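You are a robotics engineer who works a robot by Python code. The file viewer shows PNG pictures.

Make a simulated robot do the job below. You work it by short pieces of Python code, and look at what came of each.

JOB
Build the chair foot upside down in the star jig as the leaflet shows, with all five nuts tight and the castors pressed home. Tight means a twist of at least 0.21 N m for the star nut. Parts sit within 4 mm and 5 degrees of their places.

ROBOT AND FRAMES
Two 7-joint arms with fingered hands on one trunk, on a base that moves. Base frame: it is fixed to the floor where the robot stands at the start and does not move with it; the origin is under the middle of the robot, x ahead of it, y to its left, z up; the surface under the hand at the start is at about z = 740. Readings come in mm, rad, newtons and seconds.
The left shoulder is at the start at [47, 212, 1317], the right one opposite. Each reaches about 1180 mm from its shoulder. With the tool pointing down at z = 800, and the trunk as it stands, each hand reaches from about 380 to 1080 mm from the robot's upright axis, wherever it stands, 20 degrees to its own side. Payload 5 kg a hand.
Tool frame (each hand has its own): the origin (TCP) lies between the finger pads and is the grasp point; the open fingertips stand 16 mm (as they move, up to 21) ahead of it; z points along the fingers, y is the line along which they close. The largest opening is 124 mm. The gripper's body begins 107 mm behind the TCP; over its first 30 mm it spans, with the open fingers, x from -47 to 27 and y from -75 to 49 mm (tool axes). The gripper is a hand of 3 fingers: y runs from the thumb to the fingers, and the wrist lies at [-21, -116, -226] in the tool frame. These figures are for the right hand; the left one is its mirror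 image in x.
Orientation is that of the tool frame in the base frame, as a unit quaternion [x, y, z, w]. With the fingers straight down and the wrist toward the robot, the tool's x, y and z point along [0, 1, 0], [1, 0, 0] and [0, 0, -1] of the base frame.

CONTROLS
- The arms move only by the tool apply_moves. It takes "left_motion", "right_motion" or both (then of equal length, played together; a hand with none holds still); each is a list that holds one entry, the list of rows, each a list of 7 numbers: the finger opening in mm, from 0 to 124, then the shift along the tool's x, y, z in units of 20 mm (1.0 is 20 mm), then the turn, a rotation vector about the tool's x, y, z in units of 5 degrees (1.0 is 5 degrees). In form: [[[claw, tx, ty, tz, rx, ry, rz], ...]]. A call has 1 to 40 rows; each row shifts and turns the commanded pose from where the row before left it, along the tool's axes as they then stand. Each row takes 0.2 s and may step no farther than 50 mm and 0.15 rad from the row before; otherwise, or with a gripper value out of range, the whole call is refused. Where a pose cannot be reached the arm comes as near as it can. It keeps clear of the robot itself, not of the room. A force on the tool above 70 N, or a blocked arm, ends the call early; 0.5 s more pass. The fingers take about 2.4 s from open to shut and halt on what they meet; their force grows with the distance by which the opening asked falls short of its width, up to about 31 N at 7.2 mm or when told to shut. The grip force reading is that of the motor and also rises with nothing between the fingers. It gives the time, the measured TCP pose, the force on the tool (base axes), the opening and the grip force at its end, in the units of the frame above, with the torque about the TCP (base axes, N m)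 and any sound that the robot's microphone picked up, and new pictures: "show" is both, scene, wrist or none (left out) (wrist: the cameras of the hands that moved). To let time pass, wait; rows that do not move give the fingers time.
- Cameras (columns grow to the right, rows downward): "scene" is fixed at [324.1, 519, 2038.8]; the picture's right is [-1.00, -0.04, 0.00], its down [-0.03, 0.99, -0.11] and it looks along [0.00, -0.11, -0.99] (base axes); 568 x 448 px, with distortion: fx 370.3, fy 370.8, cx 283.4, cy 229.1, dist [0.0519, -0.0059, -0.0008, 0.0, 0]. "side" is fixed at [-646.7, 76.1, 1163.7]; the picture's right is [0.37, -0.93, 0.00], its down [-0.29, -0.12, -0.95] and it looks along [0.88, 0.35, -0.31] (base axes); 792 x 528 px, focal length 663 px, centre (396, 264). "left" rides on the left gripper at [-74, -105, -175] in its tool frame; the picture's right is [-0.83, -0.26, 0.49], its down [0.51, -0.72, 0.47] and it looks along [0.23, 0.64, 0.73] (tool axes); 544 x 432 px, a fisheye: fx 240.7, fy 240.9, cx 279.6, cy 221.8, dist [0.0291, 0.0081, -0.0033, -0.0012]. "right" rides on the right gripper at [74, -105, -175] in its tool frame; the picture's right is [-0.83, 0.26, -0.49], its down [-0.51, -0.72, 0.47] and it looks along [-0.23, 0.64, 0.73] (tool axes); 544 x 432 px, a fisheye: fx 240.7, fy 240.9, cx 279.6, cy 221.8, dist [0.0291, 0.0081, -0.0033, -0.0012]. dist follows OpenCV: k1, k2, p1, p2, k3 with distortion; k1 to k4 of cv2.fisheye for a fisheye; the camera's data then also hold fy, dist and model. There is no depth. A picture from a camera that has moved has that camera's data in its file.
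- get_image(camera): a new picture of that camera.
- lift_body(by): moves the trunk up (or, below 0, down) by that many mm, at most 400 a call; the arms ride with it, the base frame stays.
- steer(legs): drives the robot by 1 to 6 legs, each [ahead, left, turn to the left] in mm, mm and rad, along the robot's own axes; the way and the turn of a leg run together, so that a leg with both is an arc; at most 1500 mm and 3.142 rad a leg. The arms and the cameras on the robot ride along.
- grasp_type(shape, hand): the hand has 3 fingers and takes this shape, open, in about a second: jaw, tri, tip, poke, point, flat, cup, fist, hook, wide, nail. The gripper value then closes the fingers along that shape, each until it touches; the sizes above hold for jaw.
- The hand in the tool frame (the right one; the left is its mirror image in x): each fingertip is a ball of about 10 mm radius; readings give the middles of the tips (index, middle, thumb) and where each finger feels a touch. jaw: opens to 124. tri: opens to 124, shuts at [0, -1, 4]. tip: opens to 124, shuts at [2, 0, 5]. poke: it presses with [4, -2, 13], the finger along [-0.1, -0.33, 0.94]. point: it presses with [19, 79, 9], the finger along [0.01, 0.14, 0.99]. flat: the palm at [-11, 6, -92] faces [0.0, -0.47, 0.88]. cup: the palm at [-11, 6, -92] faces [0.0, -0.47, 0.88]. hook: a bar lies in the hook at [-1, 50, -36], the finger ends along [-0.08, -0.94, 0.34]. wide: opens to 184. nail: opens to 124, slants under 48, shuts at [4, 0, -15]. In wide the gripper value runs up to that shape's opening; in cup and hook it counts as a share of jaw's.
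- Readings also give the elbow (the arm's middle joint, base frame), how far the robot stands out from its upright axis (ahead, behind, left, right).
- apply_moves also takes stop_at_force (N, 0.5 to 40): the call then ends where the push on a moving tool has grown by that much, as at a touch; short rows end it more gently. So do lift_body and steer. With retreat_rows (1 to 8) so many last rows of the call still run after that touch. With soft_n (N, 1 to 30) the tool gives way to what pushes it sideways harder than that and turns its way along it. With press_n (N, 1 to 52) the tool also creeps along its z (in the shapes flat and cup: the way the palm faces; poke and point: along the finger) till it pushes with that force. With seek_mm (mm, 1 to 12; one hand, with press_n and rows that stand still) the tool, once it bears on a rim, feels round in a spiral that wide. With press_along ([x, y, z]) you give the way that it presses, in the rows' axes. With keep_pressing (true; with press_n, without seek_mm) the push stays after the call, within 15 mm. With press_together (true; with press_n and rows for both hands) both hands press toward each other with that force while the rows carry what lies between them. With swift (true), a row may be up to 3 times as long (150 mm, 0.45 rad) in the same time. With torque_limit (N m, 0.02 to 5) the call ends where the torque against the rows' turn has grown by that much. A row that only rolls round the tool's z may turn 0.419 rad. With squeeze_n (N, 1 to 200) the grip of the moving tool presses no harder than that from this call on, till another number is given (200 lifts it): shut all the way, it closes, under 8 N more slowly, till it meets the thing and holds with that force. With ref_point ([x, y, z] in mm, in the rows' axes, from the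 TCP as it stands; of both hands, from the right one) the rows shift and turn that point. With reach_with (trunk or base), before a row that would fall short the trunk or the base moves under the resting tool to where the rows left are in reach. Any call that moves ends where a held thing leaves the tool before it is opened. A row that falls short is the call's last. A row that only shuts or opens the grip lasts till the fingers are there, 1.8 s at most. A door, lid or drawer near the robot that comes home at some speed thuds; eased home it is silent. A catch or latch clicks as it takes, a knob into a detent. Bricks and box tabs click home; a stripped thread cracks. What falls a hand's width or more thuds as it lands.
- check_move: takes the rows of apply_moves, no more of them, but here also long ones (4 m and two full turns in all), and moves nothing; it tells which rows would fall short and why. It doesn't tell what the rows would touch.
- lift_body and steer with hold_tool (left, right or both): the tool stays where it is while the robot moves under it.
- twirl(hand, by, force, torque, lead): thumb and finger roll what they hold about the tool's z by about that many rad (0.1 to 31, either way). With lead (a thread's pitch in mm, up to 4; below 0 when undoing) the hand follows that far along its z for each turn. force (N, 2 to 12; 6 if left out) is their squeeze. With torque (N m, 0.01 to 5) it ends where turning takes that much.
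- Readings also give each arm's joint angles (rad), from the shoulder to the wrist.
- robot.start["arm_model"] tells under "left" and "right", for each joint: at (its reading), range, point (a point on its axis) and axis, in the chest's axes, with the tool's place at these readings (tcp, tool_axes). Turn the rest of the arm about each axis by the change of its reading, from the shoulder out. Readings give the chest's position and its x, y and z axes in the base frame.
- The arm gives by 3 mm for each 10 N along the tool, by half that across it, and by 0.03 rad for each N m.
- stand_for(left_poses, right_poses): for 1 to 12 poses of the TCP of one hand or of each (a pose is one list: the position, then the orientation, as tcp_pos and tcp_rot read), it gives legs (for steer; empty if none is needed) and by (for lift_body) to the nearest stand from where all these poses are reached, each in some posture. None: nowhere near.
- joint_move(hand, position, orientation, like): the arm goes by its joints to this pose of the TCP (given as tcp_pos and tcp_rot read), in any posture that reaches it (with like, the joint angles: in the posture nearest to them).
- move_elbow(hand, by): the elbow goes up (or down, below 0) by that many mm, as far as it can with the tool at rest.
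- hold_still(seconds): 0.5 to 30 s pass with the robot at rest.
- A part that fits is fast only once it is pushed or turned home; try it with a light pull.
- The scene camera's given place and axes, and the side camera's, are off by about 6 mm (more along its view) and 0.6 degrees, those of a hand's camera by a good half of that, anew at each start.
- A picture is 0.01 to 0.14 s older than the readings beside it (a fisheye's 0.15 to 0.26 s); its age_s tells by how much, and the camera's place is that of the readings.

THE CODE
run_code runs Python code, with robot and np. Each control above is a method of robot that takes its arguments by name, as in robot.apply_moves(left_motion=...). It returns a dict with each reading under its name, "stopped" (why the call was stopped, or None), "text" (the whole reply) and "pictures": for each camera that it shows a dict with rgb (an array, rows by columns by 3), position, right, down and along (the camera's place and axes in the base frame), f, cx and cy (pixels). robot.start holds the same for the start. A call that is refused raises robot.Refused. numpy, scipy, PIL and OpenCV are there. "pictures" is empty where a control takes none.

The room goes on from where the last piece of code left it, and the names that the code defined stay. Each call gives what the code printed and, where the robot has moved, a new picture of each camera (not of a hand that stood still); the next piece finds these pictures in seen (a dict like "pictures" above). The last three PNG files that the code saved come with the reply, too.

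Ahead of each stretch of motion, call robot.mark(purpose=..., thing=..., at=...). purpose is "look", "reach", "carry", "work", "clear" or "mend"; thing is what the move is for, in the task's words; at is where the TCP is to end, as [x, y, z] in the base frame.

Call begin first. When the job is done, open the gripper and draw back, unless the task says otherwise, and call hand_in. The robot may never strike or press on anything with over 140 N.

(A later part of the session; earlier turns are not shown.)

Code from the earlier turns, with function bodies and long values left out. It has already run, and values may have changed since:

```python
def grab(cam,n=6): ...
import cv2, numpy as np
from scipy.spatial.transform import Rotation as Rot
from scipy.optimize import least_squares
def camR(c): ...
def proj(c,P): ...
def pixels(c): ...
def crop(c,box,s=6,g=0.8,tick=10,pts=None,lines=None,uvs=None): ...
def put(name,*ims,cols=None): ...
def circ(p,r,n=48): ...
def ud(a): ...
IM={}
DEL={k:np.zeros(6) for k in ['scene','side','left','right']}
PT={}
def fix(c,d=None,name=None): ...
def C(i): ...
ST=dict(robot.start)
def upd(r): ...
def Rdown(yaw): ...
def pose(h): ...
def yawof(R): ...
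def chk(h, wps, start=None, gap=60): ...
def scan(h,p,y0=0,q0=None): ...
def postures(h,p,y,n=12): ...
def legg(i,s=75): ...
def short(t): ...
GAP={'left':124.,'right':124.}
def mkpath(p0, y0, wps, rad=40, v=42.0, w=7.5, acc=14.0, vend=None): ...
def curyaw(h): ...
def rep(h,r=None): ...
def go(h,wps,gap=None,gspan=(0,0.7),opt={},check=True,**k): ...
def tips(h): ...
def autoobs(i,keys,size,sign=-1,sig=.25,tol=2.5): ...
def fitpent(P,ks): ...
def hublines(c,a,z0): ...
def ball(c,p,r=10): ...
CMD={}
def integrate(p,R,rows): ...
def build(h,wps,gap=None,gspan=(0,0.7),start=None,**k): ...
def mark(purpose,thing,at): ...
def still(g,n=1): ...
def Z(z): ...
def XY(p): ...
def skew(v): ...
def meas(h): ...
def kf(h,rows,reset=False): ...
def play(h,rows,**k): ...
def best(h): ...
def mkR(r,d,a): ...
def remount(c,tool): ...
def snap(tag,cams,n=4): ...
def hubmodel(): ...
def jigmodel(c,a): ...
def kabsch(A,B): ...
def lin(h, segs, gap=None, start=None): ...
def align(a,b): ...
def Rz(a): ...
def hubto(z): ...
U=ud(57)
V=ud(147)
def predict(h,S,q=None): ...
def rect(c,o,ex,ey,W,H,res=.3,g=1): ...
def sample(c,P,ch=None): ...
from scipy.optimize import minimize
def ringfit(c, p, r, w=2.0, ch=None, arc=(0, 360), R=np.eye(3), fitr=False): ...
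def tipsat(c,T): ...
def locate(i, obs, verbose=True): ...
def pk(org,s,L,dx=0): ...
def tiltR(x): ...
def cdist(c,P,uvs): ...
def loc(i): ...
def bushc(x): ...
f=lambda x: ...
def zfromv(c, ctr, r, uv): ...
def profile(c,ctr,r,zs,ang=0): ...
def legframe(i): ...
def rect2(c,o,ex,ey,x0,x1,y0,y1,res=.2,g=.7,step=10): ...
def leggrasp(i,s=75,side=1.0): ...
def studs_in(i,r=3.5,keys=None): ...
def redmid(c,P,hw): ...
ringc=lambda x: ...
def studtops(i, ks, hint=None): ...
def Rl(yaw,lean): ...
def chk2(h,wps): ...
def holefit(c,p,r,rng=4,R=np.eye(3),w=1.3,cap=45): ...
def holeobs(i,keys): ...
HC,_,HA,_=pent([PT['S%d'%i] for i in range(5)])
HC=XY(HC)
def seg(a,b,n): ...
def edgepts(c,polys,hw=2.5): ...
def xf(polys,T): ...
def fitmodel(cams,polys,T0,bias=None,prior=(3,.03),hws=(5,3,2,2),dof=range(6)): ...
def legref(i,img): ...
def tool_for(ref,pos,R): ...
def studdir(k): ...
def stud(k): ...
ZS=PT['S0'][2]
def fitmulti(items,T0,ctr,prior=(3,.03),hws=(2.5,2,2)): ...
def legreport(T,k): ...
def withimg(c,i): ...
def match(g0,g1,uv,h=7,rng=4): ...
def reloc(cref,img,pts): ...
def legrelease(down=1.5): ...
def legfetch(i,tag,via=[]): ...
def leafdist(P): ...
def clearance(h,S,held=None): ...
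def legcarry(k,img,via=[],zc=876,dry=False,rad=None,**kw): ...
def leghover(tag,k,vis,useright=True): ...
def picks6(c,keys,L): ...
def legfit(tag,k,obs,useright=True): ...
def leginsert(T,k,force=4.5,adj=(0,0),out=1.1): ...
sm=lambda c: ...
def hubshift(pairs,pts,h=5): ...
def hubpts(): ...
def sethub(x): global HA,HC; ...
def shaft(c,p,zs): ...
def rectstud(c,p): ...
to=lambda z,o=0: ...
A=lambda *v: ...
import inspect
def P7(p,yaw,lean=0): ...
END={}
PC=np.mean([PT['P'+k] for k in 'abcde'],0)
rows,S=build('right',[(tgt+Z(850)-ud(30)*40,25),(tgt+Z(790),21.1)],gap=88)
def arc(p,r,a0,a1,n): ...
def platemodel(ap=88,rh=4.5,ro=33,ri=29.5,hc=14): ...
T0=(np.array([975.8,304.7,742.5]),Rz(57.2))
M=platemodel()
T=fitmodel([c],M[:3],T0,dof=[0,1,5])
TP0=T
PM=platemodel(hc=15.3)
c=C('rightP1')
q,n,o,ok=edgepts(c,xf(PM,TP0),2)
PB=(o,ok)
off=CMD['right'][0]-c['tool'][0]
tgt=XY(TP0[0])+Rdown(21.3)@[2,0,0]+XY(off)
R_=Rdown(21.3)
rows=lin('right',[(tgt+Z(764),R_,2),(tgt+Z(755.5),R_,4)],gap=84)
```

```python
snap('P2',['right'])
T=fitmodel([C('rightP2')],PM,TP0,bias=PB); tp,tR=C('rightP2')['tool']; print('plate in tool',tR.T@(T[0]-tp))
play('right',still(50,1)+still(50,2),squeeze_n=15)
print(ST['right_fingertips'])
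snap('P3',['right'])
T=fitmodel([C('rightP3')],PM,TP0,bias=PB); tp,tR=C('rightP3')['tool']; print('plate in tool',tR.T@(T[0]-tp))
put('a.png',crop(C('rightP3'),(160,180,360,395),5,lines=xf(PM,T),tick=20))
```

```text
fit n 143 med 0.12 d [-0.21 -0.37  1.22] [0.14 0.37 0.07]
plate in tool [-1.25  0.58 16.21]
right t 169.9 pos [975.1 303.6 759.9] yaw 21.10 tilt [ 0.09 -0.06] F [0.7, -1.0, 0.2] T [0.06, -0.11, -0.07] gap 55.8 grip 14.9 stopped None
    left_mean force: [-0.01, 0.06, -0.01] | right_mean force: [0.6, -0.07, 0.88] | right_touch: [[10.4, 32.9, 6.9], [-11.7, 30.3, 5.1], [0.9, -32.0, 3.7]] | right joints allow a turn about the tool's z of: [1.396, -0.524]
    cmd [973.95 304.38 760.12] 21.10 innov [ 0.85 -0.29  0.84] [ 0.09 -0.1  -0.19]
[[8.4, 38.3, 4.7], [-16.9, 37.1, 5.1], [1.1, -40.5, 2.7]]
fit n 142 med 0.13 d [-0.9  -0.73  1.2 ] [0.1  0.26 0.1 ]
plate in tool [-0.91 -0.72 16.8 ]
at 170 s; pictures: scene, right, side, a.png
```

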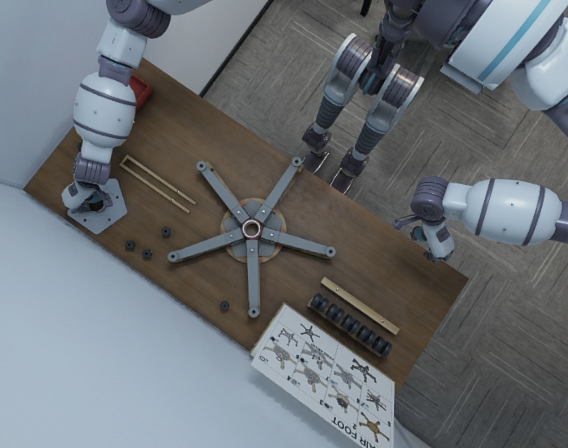

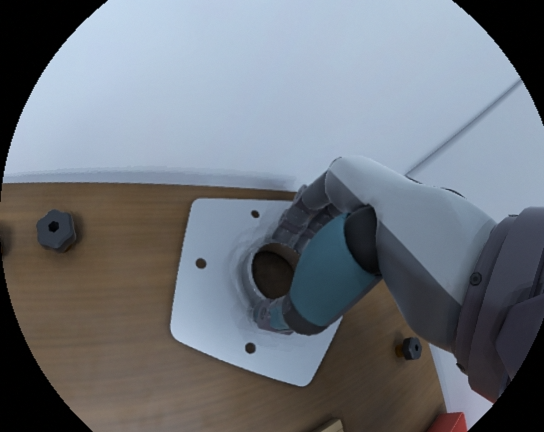

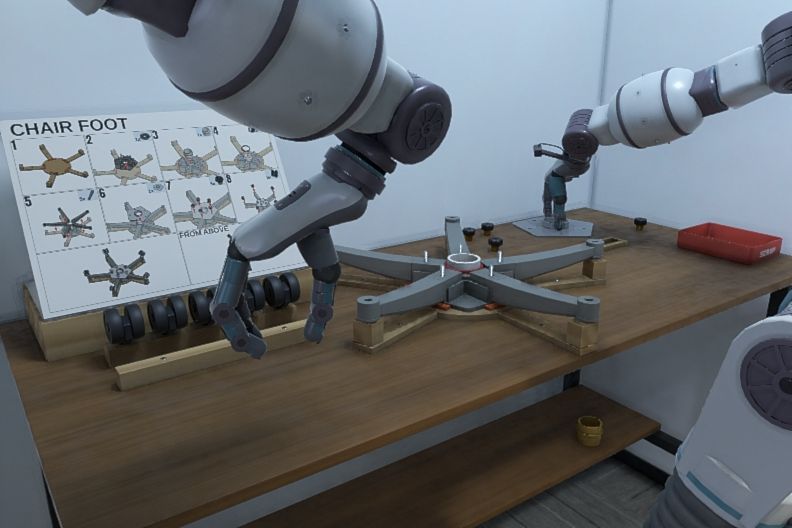

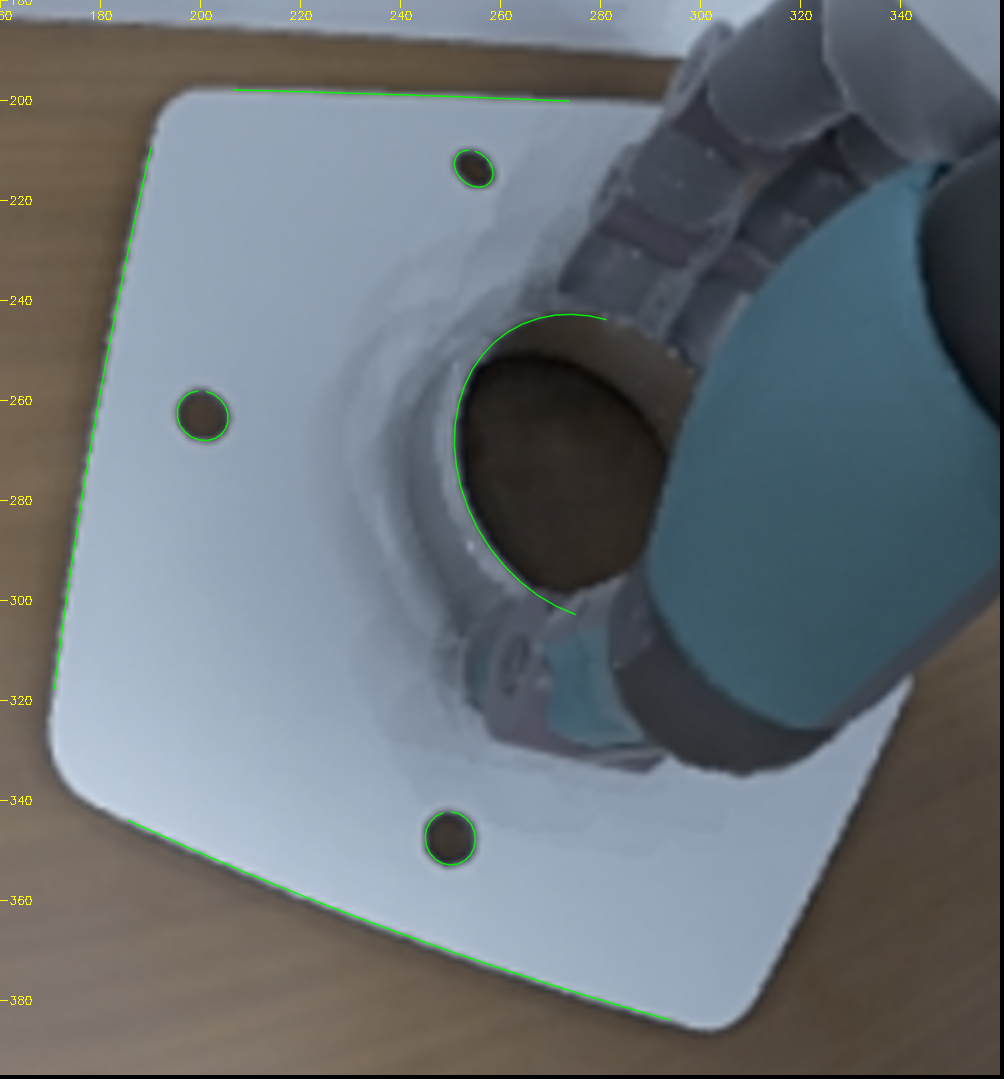

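```python
mark('carry','plate',HC+Z(816))
p,R=CMD['right']
play('right',lin('right',[(p+Z(6),R,1),(p+Z(20)-ud(57)*2,R,1),(p+Z(36)-ud(57)*6,R,1)]))
snap('P4',['right'])
c3=C('rightP3'); c=C('rightP4')
PREF=(camR(c3).T@(T[0]-c3['position']),camR(c3).T@T[1])
def incam(c,ref): return (c['position']+camR(c)@ref[0],camR(c)@ref[1])
T4=fitmodel([c],PM[:6],incam(c,PREF),bias=(PB[0][:120],PB[1][:120])); tp,tR=c['tool']; print('plate in tool',tR.T@(T4[0]-tp),np.degrees(Rot.from_matrix(T4[1]).as_rotvec()))
print(ST['right_fingertips'])
```

```text
right t 171.0 pos [969.4 298.  795. ] yaw 21.10 tilt [ 0.09 -0.06] F [0.0, 0.0, -3.1] T [0.01, -0.01, -0.01] gap 55.6 grip 15.4 stopped None
    right_touch: [[9.0, 30.9, 5.2], [-11.8, 30.5, 5.0], [-0.2, -32.4, 3.6]] | right joints allow a turn about the tool's z of: [1.571, -0.698]
    cmd [970.37 299.15 796.33] 21.10 innov [-1.11 -0.71  0.77] [ 0.05 -0.03 -0.13]
fit n 110 med 0.13 d [-1.11 -0.33  0.34] [0.1  0.44 0.94]
plate in tool [-0.63 -1.31 16.87] [ 0.57  0.59 58.38]
[[8.4, 38.3, 4.7], [-15.6, 36.4, 5.1], [1.1, -40.5, 2.7]]
at 171 s; pictures: scene, right, side
```

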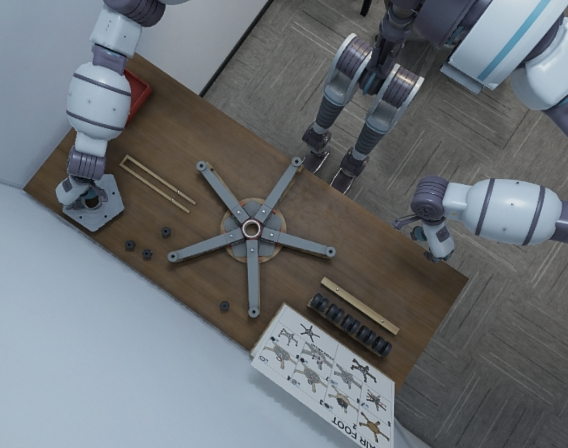

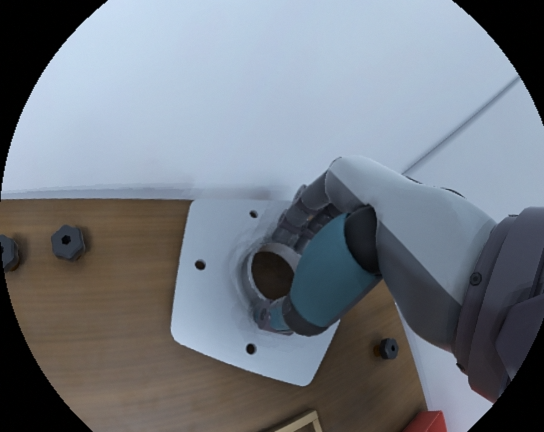

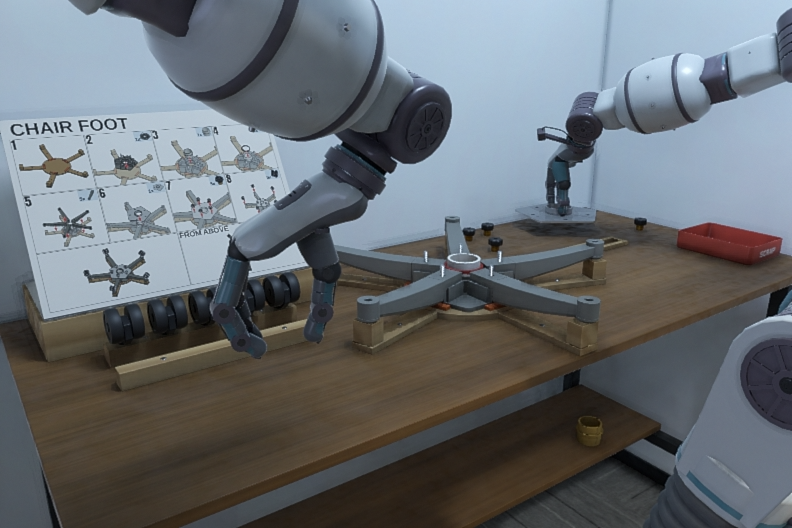

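```python
PREF=(camR(c).T@(T4[0]-c['position']),camR(c).T@T4[1]); PTOOL=(tR.T@(T4[0]-tp),tR.T@T4[1])
pf,Rf=tool_for(PTOOL,HC+Z(ZS+3),Rz(HA+72)); yf=yawof(Rf); print(pf,yf)
p=CMD['right'][0]; pa=XY(pf)+ud(-20)*175+Z(862)
go('right',[(XY(p)+(XY(pa)-XY(p))*.25+Z(866),21+(yf-21)*.2),(pa,yf)],v=36,acc=10)
snap('P5',['right','side','scene'])
c=C('rightP5')
pts=[stud(k)[0]+Z(ZS) for k in END]
put('a.png',crop(c,(0,40,330,400),4,pts=pts+list(END.values()),tick=20))
```

```text
[430.07 382.38 834.98] 56.35297623213965
right t 174.2 pos [591.8 324.2 862.1] yaw 56.17 tilt [0.14 0.08] F [-1.4, 0.0, -2.9] T [0.01, 0.0, 0.03] gap 54.8 grip 15.1 stopped None
    right_touch: [[7.7, 31.5, 4.7], [-11.3, 29.6, 4.3], [1.2, -32.0, 3.5]] | right joints allow a turn about the tool's z of: [1.92, -4.014]
    cmd [593.97 323.18 861.94] 56.17 innov [-2.29  1.5   0.38] [ 0.08 -0.11 -0.19]
at 174 s; pictures: scene, right, side, a.png
```

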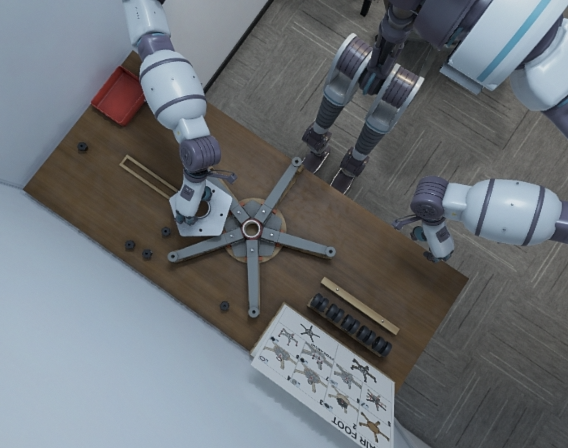

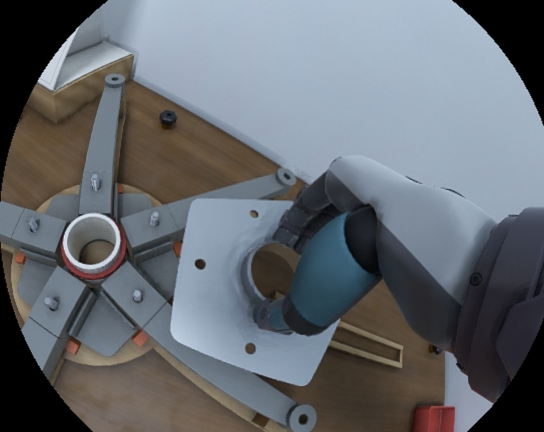

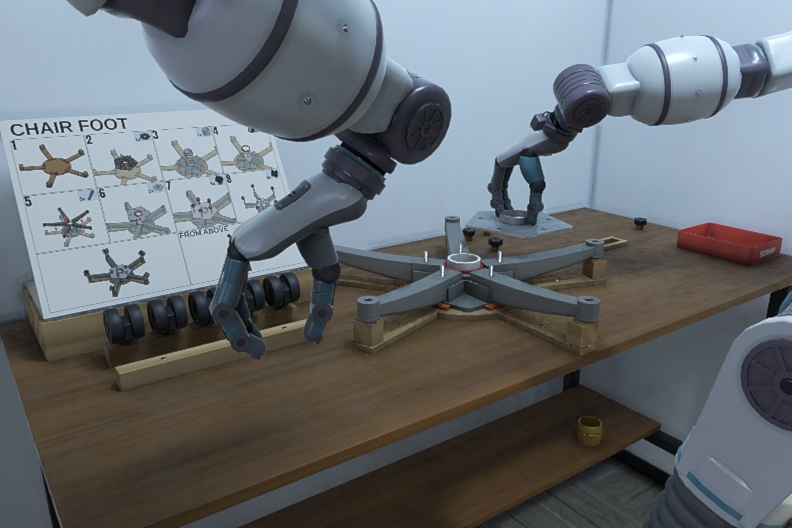

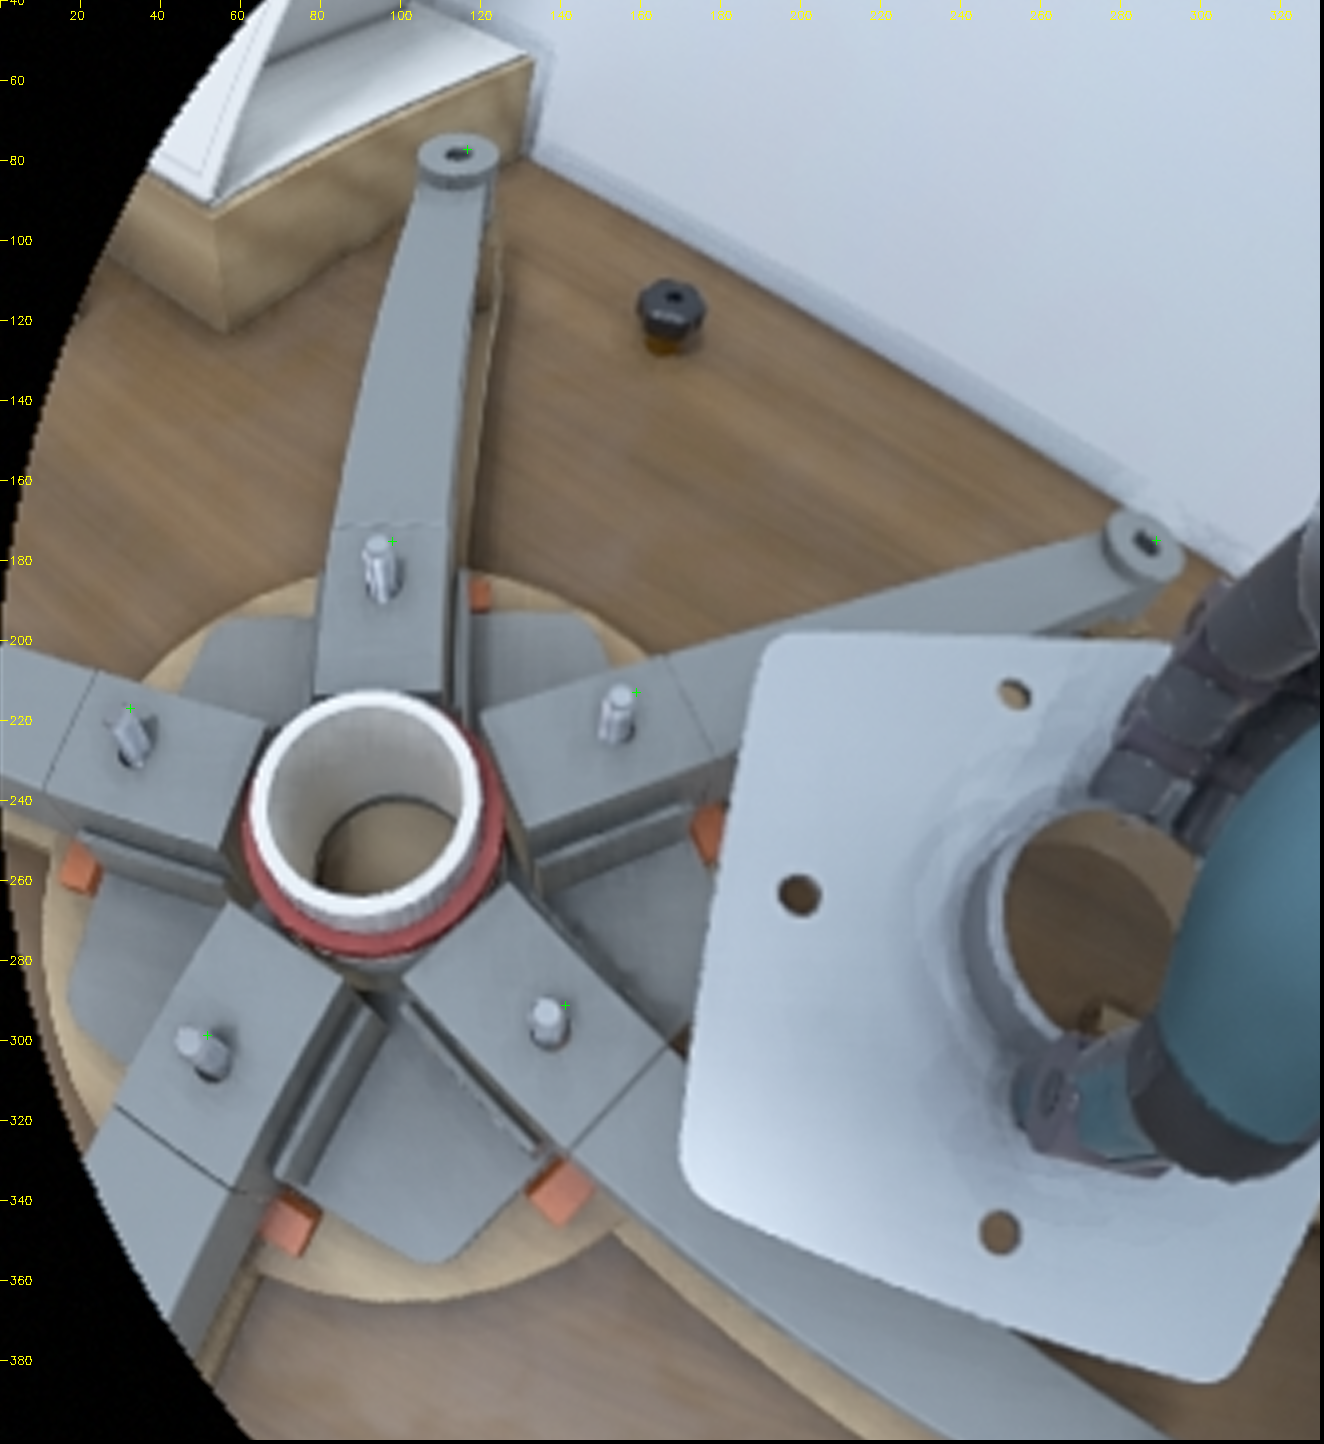

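```python
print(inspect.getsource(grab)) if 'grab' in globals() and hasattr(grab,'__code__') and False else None
r=robot.get_image(camera='right'); print(r['text'][:600]); pc=r['pictures']['right']; print({k:v for k,v in pc.items() if k!='rgb'})
print(IM['rightP5']['given'][0],IM['rightP5']['position'],DEL['right'])
snap('P6',['right'])
print(np.abs(pixels(IM['rightP6'])-pixels(IM['rightP5'])).mean())
c=C('rightP6')
put('a.png',*[crop(c,(u-14,v-14,u+14,v+14),14,pts=[p]) for p in pts+[END['S2']] for u,v in [np.round(proj(c,p))]],cols=3)
```

```text
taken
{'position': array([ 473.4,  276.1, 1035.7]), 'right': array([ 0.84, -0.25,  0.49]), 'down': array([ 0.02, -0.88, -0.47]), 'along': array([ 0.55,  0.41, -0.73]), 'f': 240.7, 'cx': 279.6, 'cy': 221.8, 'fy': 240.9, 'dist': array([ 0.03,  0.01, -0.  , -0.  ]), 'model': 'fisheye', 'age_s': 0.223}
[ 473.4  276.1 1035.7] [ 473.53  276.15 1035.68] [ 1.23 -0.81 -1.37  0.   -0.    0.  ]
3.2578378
at 174 s; pictures: a.png
```

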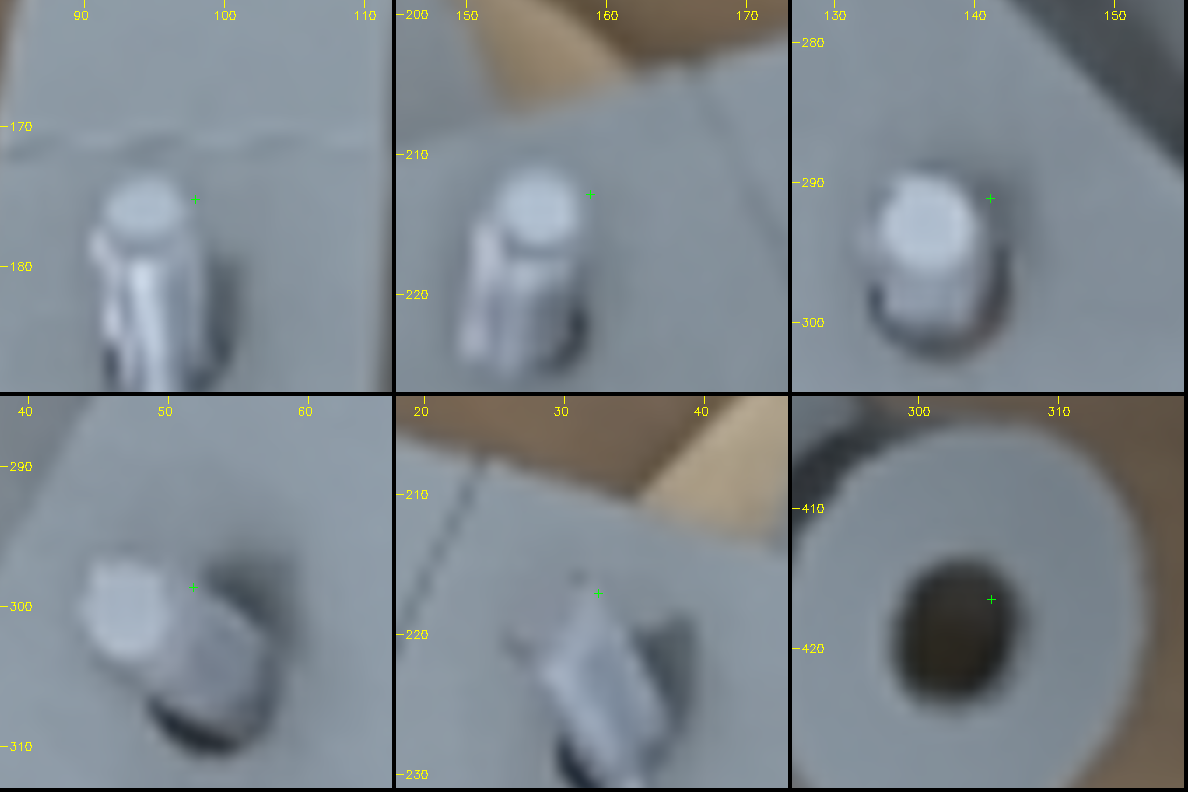

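```python
snap('P6',['side','scene'])
obs=[(stud('S0')[0]+Z(ZS),(94.4,175.8)),(stud('S1')[0]+Z(ZS),(155.0,213.7)),(stud('S2')[0]+Z(ZS),(136.6,293.0)),(stud('S3')[0]+Z(ZS),(47.0,300.2))]
for k in ['S0','S1','S2']:
    q,s=holefit(c,END[k]+[-4,0,0],5.5,rng=5); obs.append((END[k],proj(c,q))); print(k,q-END[k],s)
def locate2(c,obs,sp=3,sr=.0015,sig=None):
    base=dict(c); base.pop('raw',None)
    P=np.array([k for k,uv in obs]); UV=np.array([uv for k,uv in obs]); sg=np.full(len(P),.3) if sig is None else np.array(sig)
    f=lambda d: np.r_[((proj(fix(base,d),P)-UV)/sg[:,None]).ravel(),d/np.array([sp]*3+[sr]*3)]
    s=least_squares(f,np.zeros(6),x_scale=[1,1,1,.002,.002,.002]); o=fix(base,s.x); o.pop('raw')
    print('shift(base)',o['position']-c['position'],np.degrees(camR(c)@s.x[3:]),'res',np.round(proj(o,P)-UV,1).tolist()); return o
c6=locate2(c,obs)
T6=fitmodel([c6],PM[:6],incam(c6,PREF),bias=(PB[0][:120],PB[1][:120])); print(T6[0],np.degrees(Rot.from_matrix(T6[1]).as_rotvec()))
T6n=incam(c,PREF); print('by reading',T6n[0])
PALL=[circ(70*ud(a),4.6,12) for a in range(0,360,72)]+[np.array([88.2*ud(a)+s*ud(a+90) for s in np.linspace(-52,52,20)]) for a in range(0,360,72)]
put('a.png',*[crop(C('sideP6'),(460,200,582,245),10,lines=xf(PALL,t)) for t in (T6,T6n)],cols=1)
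put('b.png',*[crop(C('sceneP6'),(162,172,240,245),10,lines=xf(PALL,t)) for t in (T6,T6n)])
```

```text
S0 [-2.55 -4.41  0.  ] 7.284876346588135
S1 [-5.59 -2.83  0.  ] 7.123132228851318
S2 [-3.74 -1.33  0.  ] 8.891773223876953
shift(base) [ 3.91  0.66 -0.09] [ 0.16 -0.07  0.04] res [[-0.2, 0.4], [-0.0, 0.3], [0.1, -0.2], [0.5, -0.2], [-0.4, -0.6], [0.3, -0.3], [-0.3, 0.3]]
fit n 120 med 0.13 d [-0.05  0.47 -0.09] [ 0.36  0.18 -0.36]
[596.85 323.97 844.3 ] [ 0.93  0.33 93.12]
by reading [592.86 322.49 844.41]
at 174 s; pictures: a.png, b.png
```

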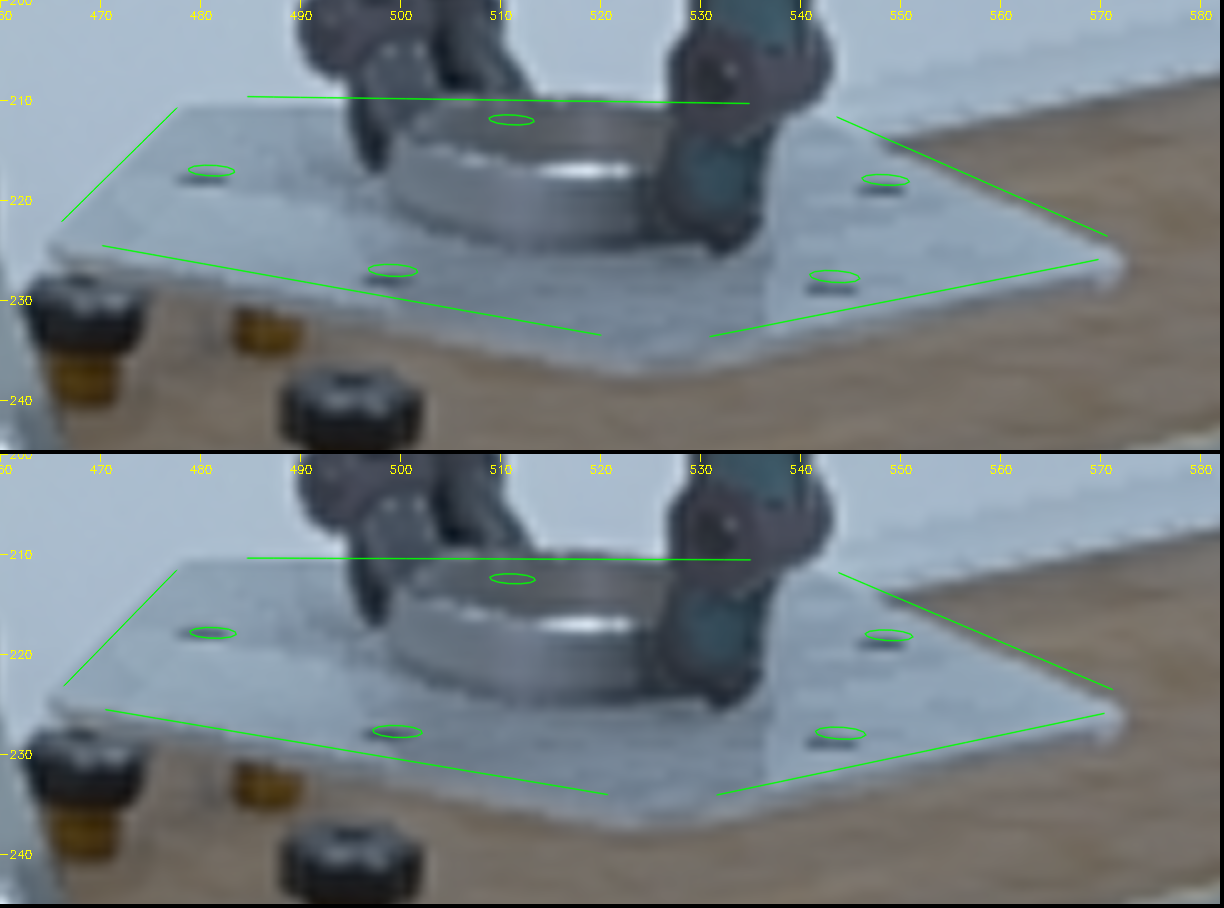

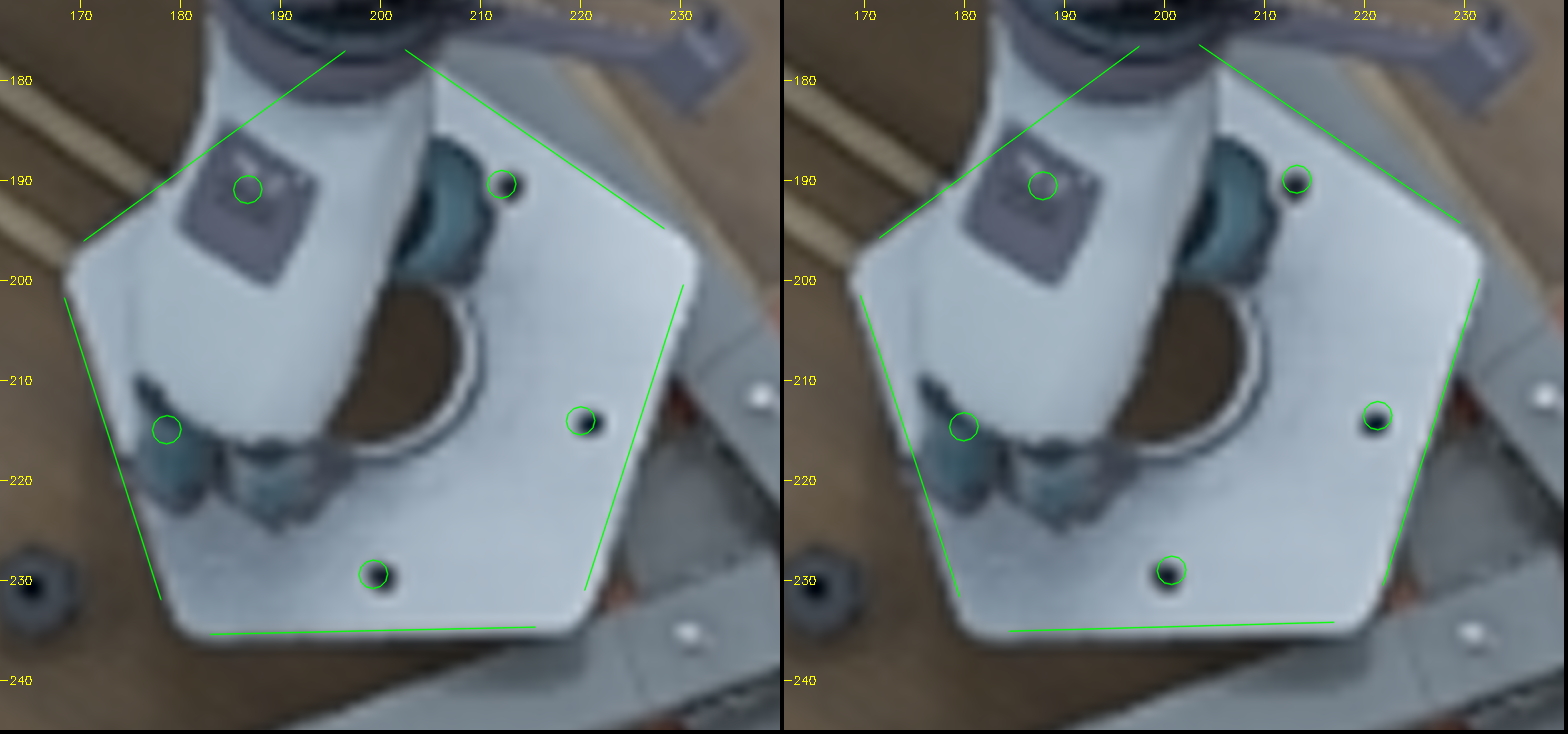

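```python
def wait(h,t=.5):
    r=upd(robot.hold_still(seconds=t)); e=kf(h,[]); print('wait: pose',pose(h)[0],'meas',meas(h)[0],'cmd',CMD[h][0],'F',ST.get(h+'_mean force',ST[h+'_wrist_force'])); return r
wait('right')
snap('P7',['right','side','scene'])
c=C('rightP7'); g0,g1=sm(IM['rightP6']),sm(IM['rightP7'])
for p,uv in obs: print(match(g0,g1,np.array(uv),h=6,rng=6))
print(match(g0,g1,np.array([200,264]),h=8,rng=3))
```

```text
wait: pose [592.  324.3 862.2] meas [592.28 324.39 862.06] cmd [593.63 323.17 862.24] F [-0.18, 0.03, -2.99]
(array([ 2.5 , -0.24]), np.float64(0.9820079803466797))
(array([ 3.07, -0.27]), np.float64(0.9816052913665771))
(array([ 3.62, -0.51]), np.float64(0.9896724224090576))
(array([3.3 , 0.14]), np.float64(0.9889289736747742))
(array([ 1.72, -0.21]), np.float64(0.9940813779830933))
(array([ 2.03, -0.31]), np.float64(0.9898139238357544))
(array([ 3.13, -1.26]), np.float64(0.9912707209587097))
(array([-0.01,  0.06]), np.float64(0.9996008276939392))
at 175 s; pictures: scene, side
```

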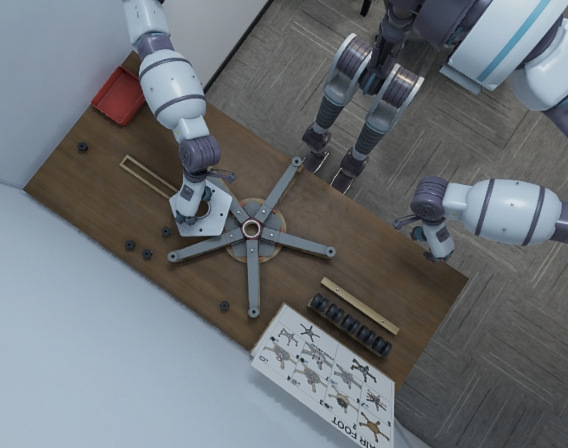

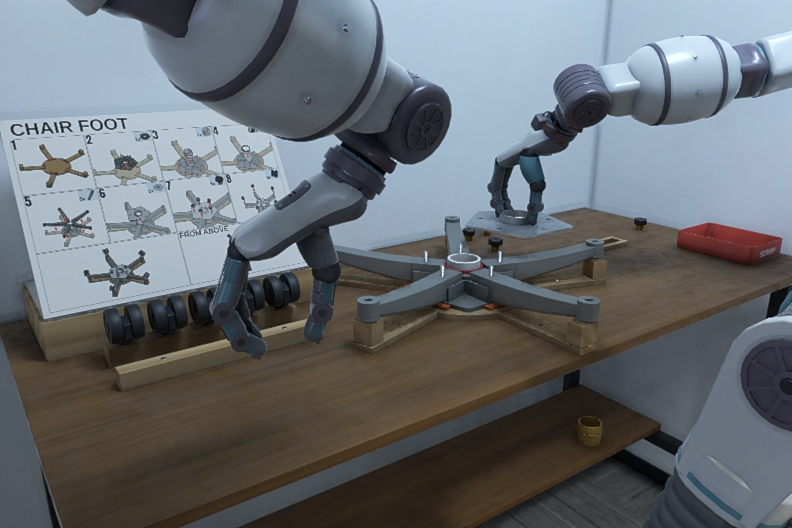

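```python
def topfit(c,p,r=2.9,rng=2.5,w=.9):
    a=np.linspace(0,2*np.pi,32,endpoint=False); u=np.stack([np.cos(a),np.sin(a),0*a],-1)
    def f(x):
        q=p+[x[0],x[1],0]; s=sample(c,np.array([q+(r-w)*u,q+(r+w)*u,q+.3*r*u])); d=s[0]-s[1]
        return -(np.mean(np.sign(d)*np.sqrt(np.abs(d)+1))-.1*np.r_[s[0],s[2]].std())
    g=np.arange(-rng,rng+.1,.5); st=min([np.array([i,j]) for i in g for j in g],key=f)
    s=minimize(f,st,method='Nelder-Mead',options=dict(initial_simplex=st+np.vstack([np.zeros(2),.4*np.eye(2)]),xatol=.02,fatol=1e-3))
    return p+[*s.x,0],-s.fun
c=C('rightP7'); ob=[]; Q=[]
for k in ['S0','S1','S2','S3']:
    p=stud(k)[0]+Z(ZS); q,s=topfit(c,p); print(k,q-p,s); ob.append((p,proj(c,q))); Q.append(q)
for k in ['S0','S1','S2']:
    q,s=holefit(c,END[k],5.5,rng=4); print(k,q-END[k],s)
put('a.png',*[crop(c,(u-12,v-12,u+12,v+12),16,lines=[circ(p,2.9)]) for p in Q for u,v in [np.round(proj(c,p))]],cols=4)
P_=np.array([o[0] for o in ob]); Q=np.array(Q)
s=least_squares(lambda x:((HC+(P_-HC)@Rz(x[2]).T*[x[3],x[3],1]+[x[0],x[1],0])-Q)[:,:2].ravel(),[0,0,0,1]); print(s.x,s.x[3]*70,s.fun)
T7=fitmodel([c],PM[:6],incam(c,PREF),bias=(PB[0][:120],PB[1][:120])); print(T7[0],np.degrees(Rot.from_matrix(T7[1]).as_rotvec()))
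for cn in ['sceneP7','sideP7']:
    cc=C(cn)
    for a in range(0,360,72):
        p=T7[0]+T7[1]@(70*ud(a)); q,s=holefit(cc,p,4.6,rng=4,w=2.2); print(cn,a,q-p,round(s,1))
```

```text
S0 [-1.74 -0.76  0.  ] 5.174890041351318
S1 [-0.88 -1.07  0.  ] 6.059624195098877
S2 [-0.97 -1.92  0.  ] 7.238491535186768
S3 [-1.61 -2.65  0.  ] 6.048417568206787
S0 [-2.23 -2.44  0.  ] 7.14555549621582
S1 [-1.85 -0.41  0.  ] 7.240368843078613
S2 [ 1.4  -1.81  0.  ] 8.383649826049805
[-1.51 -1.62  0.23  1.01] 70.79042005069522 [-0.11 -0.09  0.    0.01  0.18 -0.13 -0.08  0.21]
fit n 120 med 0.14 d [-0.04  0.47 -0.1 ] [ 0.31  0.07 -0.37]
[592.84 322.57 844.75] [ 0.83  0.52 93.41]
sceneP7 0 [0.74 2.34 0.  ] 9.8
sceneP7 72 [0.47 2.47 0.  ] 10.4
sceneP7 144 [0.41 2.02 0.  ] 9.4
sceneP7 216 [4.28 3.79 0.  ] 3.4
sceneP7 288 [ 10.7  -10.22   0.  ] 7.5
sideP7 0 [-4.51  0.67  0.  ] 6.5
sideP7 72 [-5.12  0.57  0.  ] 6.0
sideP7 144 [-8.46 -0.31  0.  ] 5.6
sideP7 216 [-7.55  0.71  0.  ] 6.5
sideP7 288 [12.57 -2.84  0.  ] 3.2
at 175 s; pictures: a.png
```

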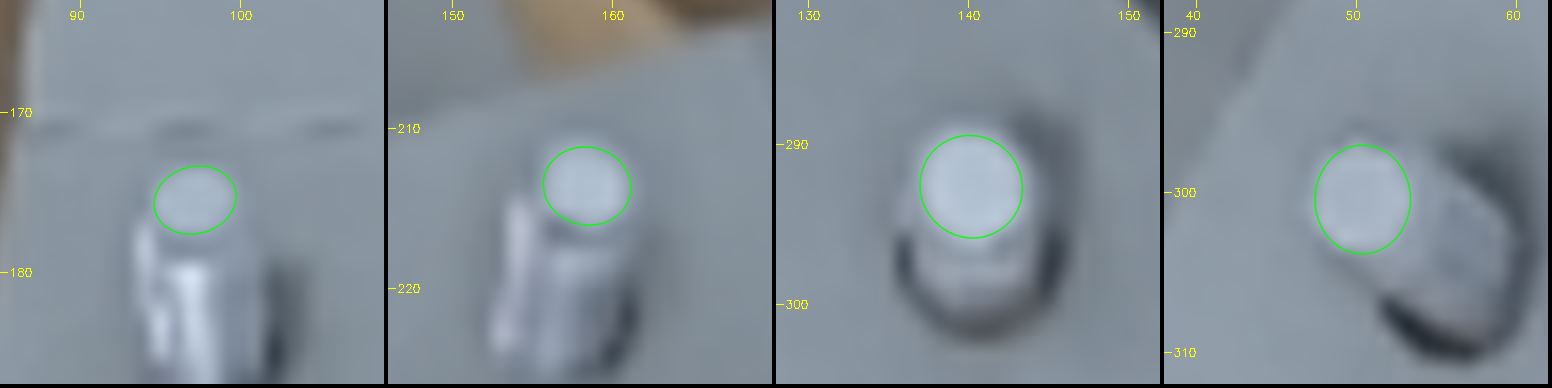

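```python
c=C('rightP7'); ob7=list(ob); sig=[.15]*4
for k in ['S0','S1','S2']:
    q,s=holefit(c,END[k],5.5,rng=4); ob7.append((END[k],proj(c,q))); sig.append(.6)
c7=locate2(c,ob7,sp=2,sr=.002,sig=sig)
T7=fitmodel([c7],PM[:6],incam(c7,PREF),bias=(PB[0][:120],PB[1][:120])); print(T7[0],'normal',np.degrees(T7[1][:2,2]),'ang',np.degrees(np.arctan2(T7[1][1,0],T7[1][0,0])))
PREF=(camR(c7).T@(T7[0]-c7['position']),camR(c7).T@T7[1])
def moveobj(h,T,pos,R):
    p,Rt=CMD[h]; dR=R@T[1].T; return pos+dR@(p-T[0]),dR@Rt
T7[0][:]=(T7[0]+[593.85,325.0,842.8])/2
ph,Rh=moveobj('right',T7,HC+Z(ZS+3+4.5),Rz(HA+72.1)); print(ph,yawof(Rh))
p,R=CMD['right']
# flowing path: across at height, easing down at the end
fr=[.06,.2,.38,.57,.75,.89,.97,1,1,1]; zf=[0,0,.03,.1,.25,.5,.75,.92,1,1]
w=Rot.from_matrix(Rh@R.T).as_rotvec()
rows=lin('right',[(XY(p)+(XY(ph)-XY(p))*f+Z(p[2]+(ph[2]-p[2])*g),Rot.from_rotvec(w*f).as_matrix()@R,1) for f,g in zip(fr,zf)])
play('right',rows)
snap('P8',['right','side','scene'])
c=C('rightP8'); T8=fitmodel([c],PM[:6],incam(c,PREF),bias=(PB[0][:120],PB[1][:120])); print(T8[0]-HC,np.degrees(T8[1][:2,2]),np.degrees(np.arctan2(T8[1][1,0],T8[1][0,0]))-HA-72)
put('a.png',crop(c,(60,100,380,420),4,pts=pts+list(END.values()),tick=20))
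put('b.png',crop(C('sideP8'),(400,225,530,295),11,lines=xf(PALL,T8)))
```

```text
shift(base) [ 0.5   2.43 -2.15] [ 0.01 -0.03 -0.24] res [[-0.1, 0.2], [-0.1, 0.1], [0.2, 0.1], [0.0, -0.3], [0.1, -1.0], [1.1, -0.1], [-0.0, 1.0]]
fit n 120 med 0.14 d [-0.04  0.47 -0.1 ] [ 0.31  0.06 -0.37]
[593.64 324.54 842.67] normal [ 0.82 -0.19] ang 93.16361632395903
[429.72 379.48 842.11] 56.888310027800735
right t 177.0 pos [430.9 378.2 841.9] yaw 57.01 tilt [ 0.59 -0.41] F [-0.2, 0.0, -1.7] T [-0.02, 0.01, 0.0] gap 54.8 grip 15.4 stopped None
    right_touch: [[8.2, 31.7, 4.8], [-10.7, 29.8, 5.1], [0.3, -32.2, 4.1]] | right joints allow a turn about the tool's z of: [0.873, -4.363]
    cmd [430.11 379.13 842.18] 57.01 innov [ 1.5  -0.91 -0.37] [-0.2   0.28  0.1 ]
fit n 120 med 0.14 d [-0.02  0.01 -0.07] [0.07 0.06 0.04]
[  0.95  -3.07 825.03] [0.27 0.14] 0.2671255233584162
at 177 s; pictures: scene, right, side, a.png, b.png
```

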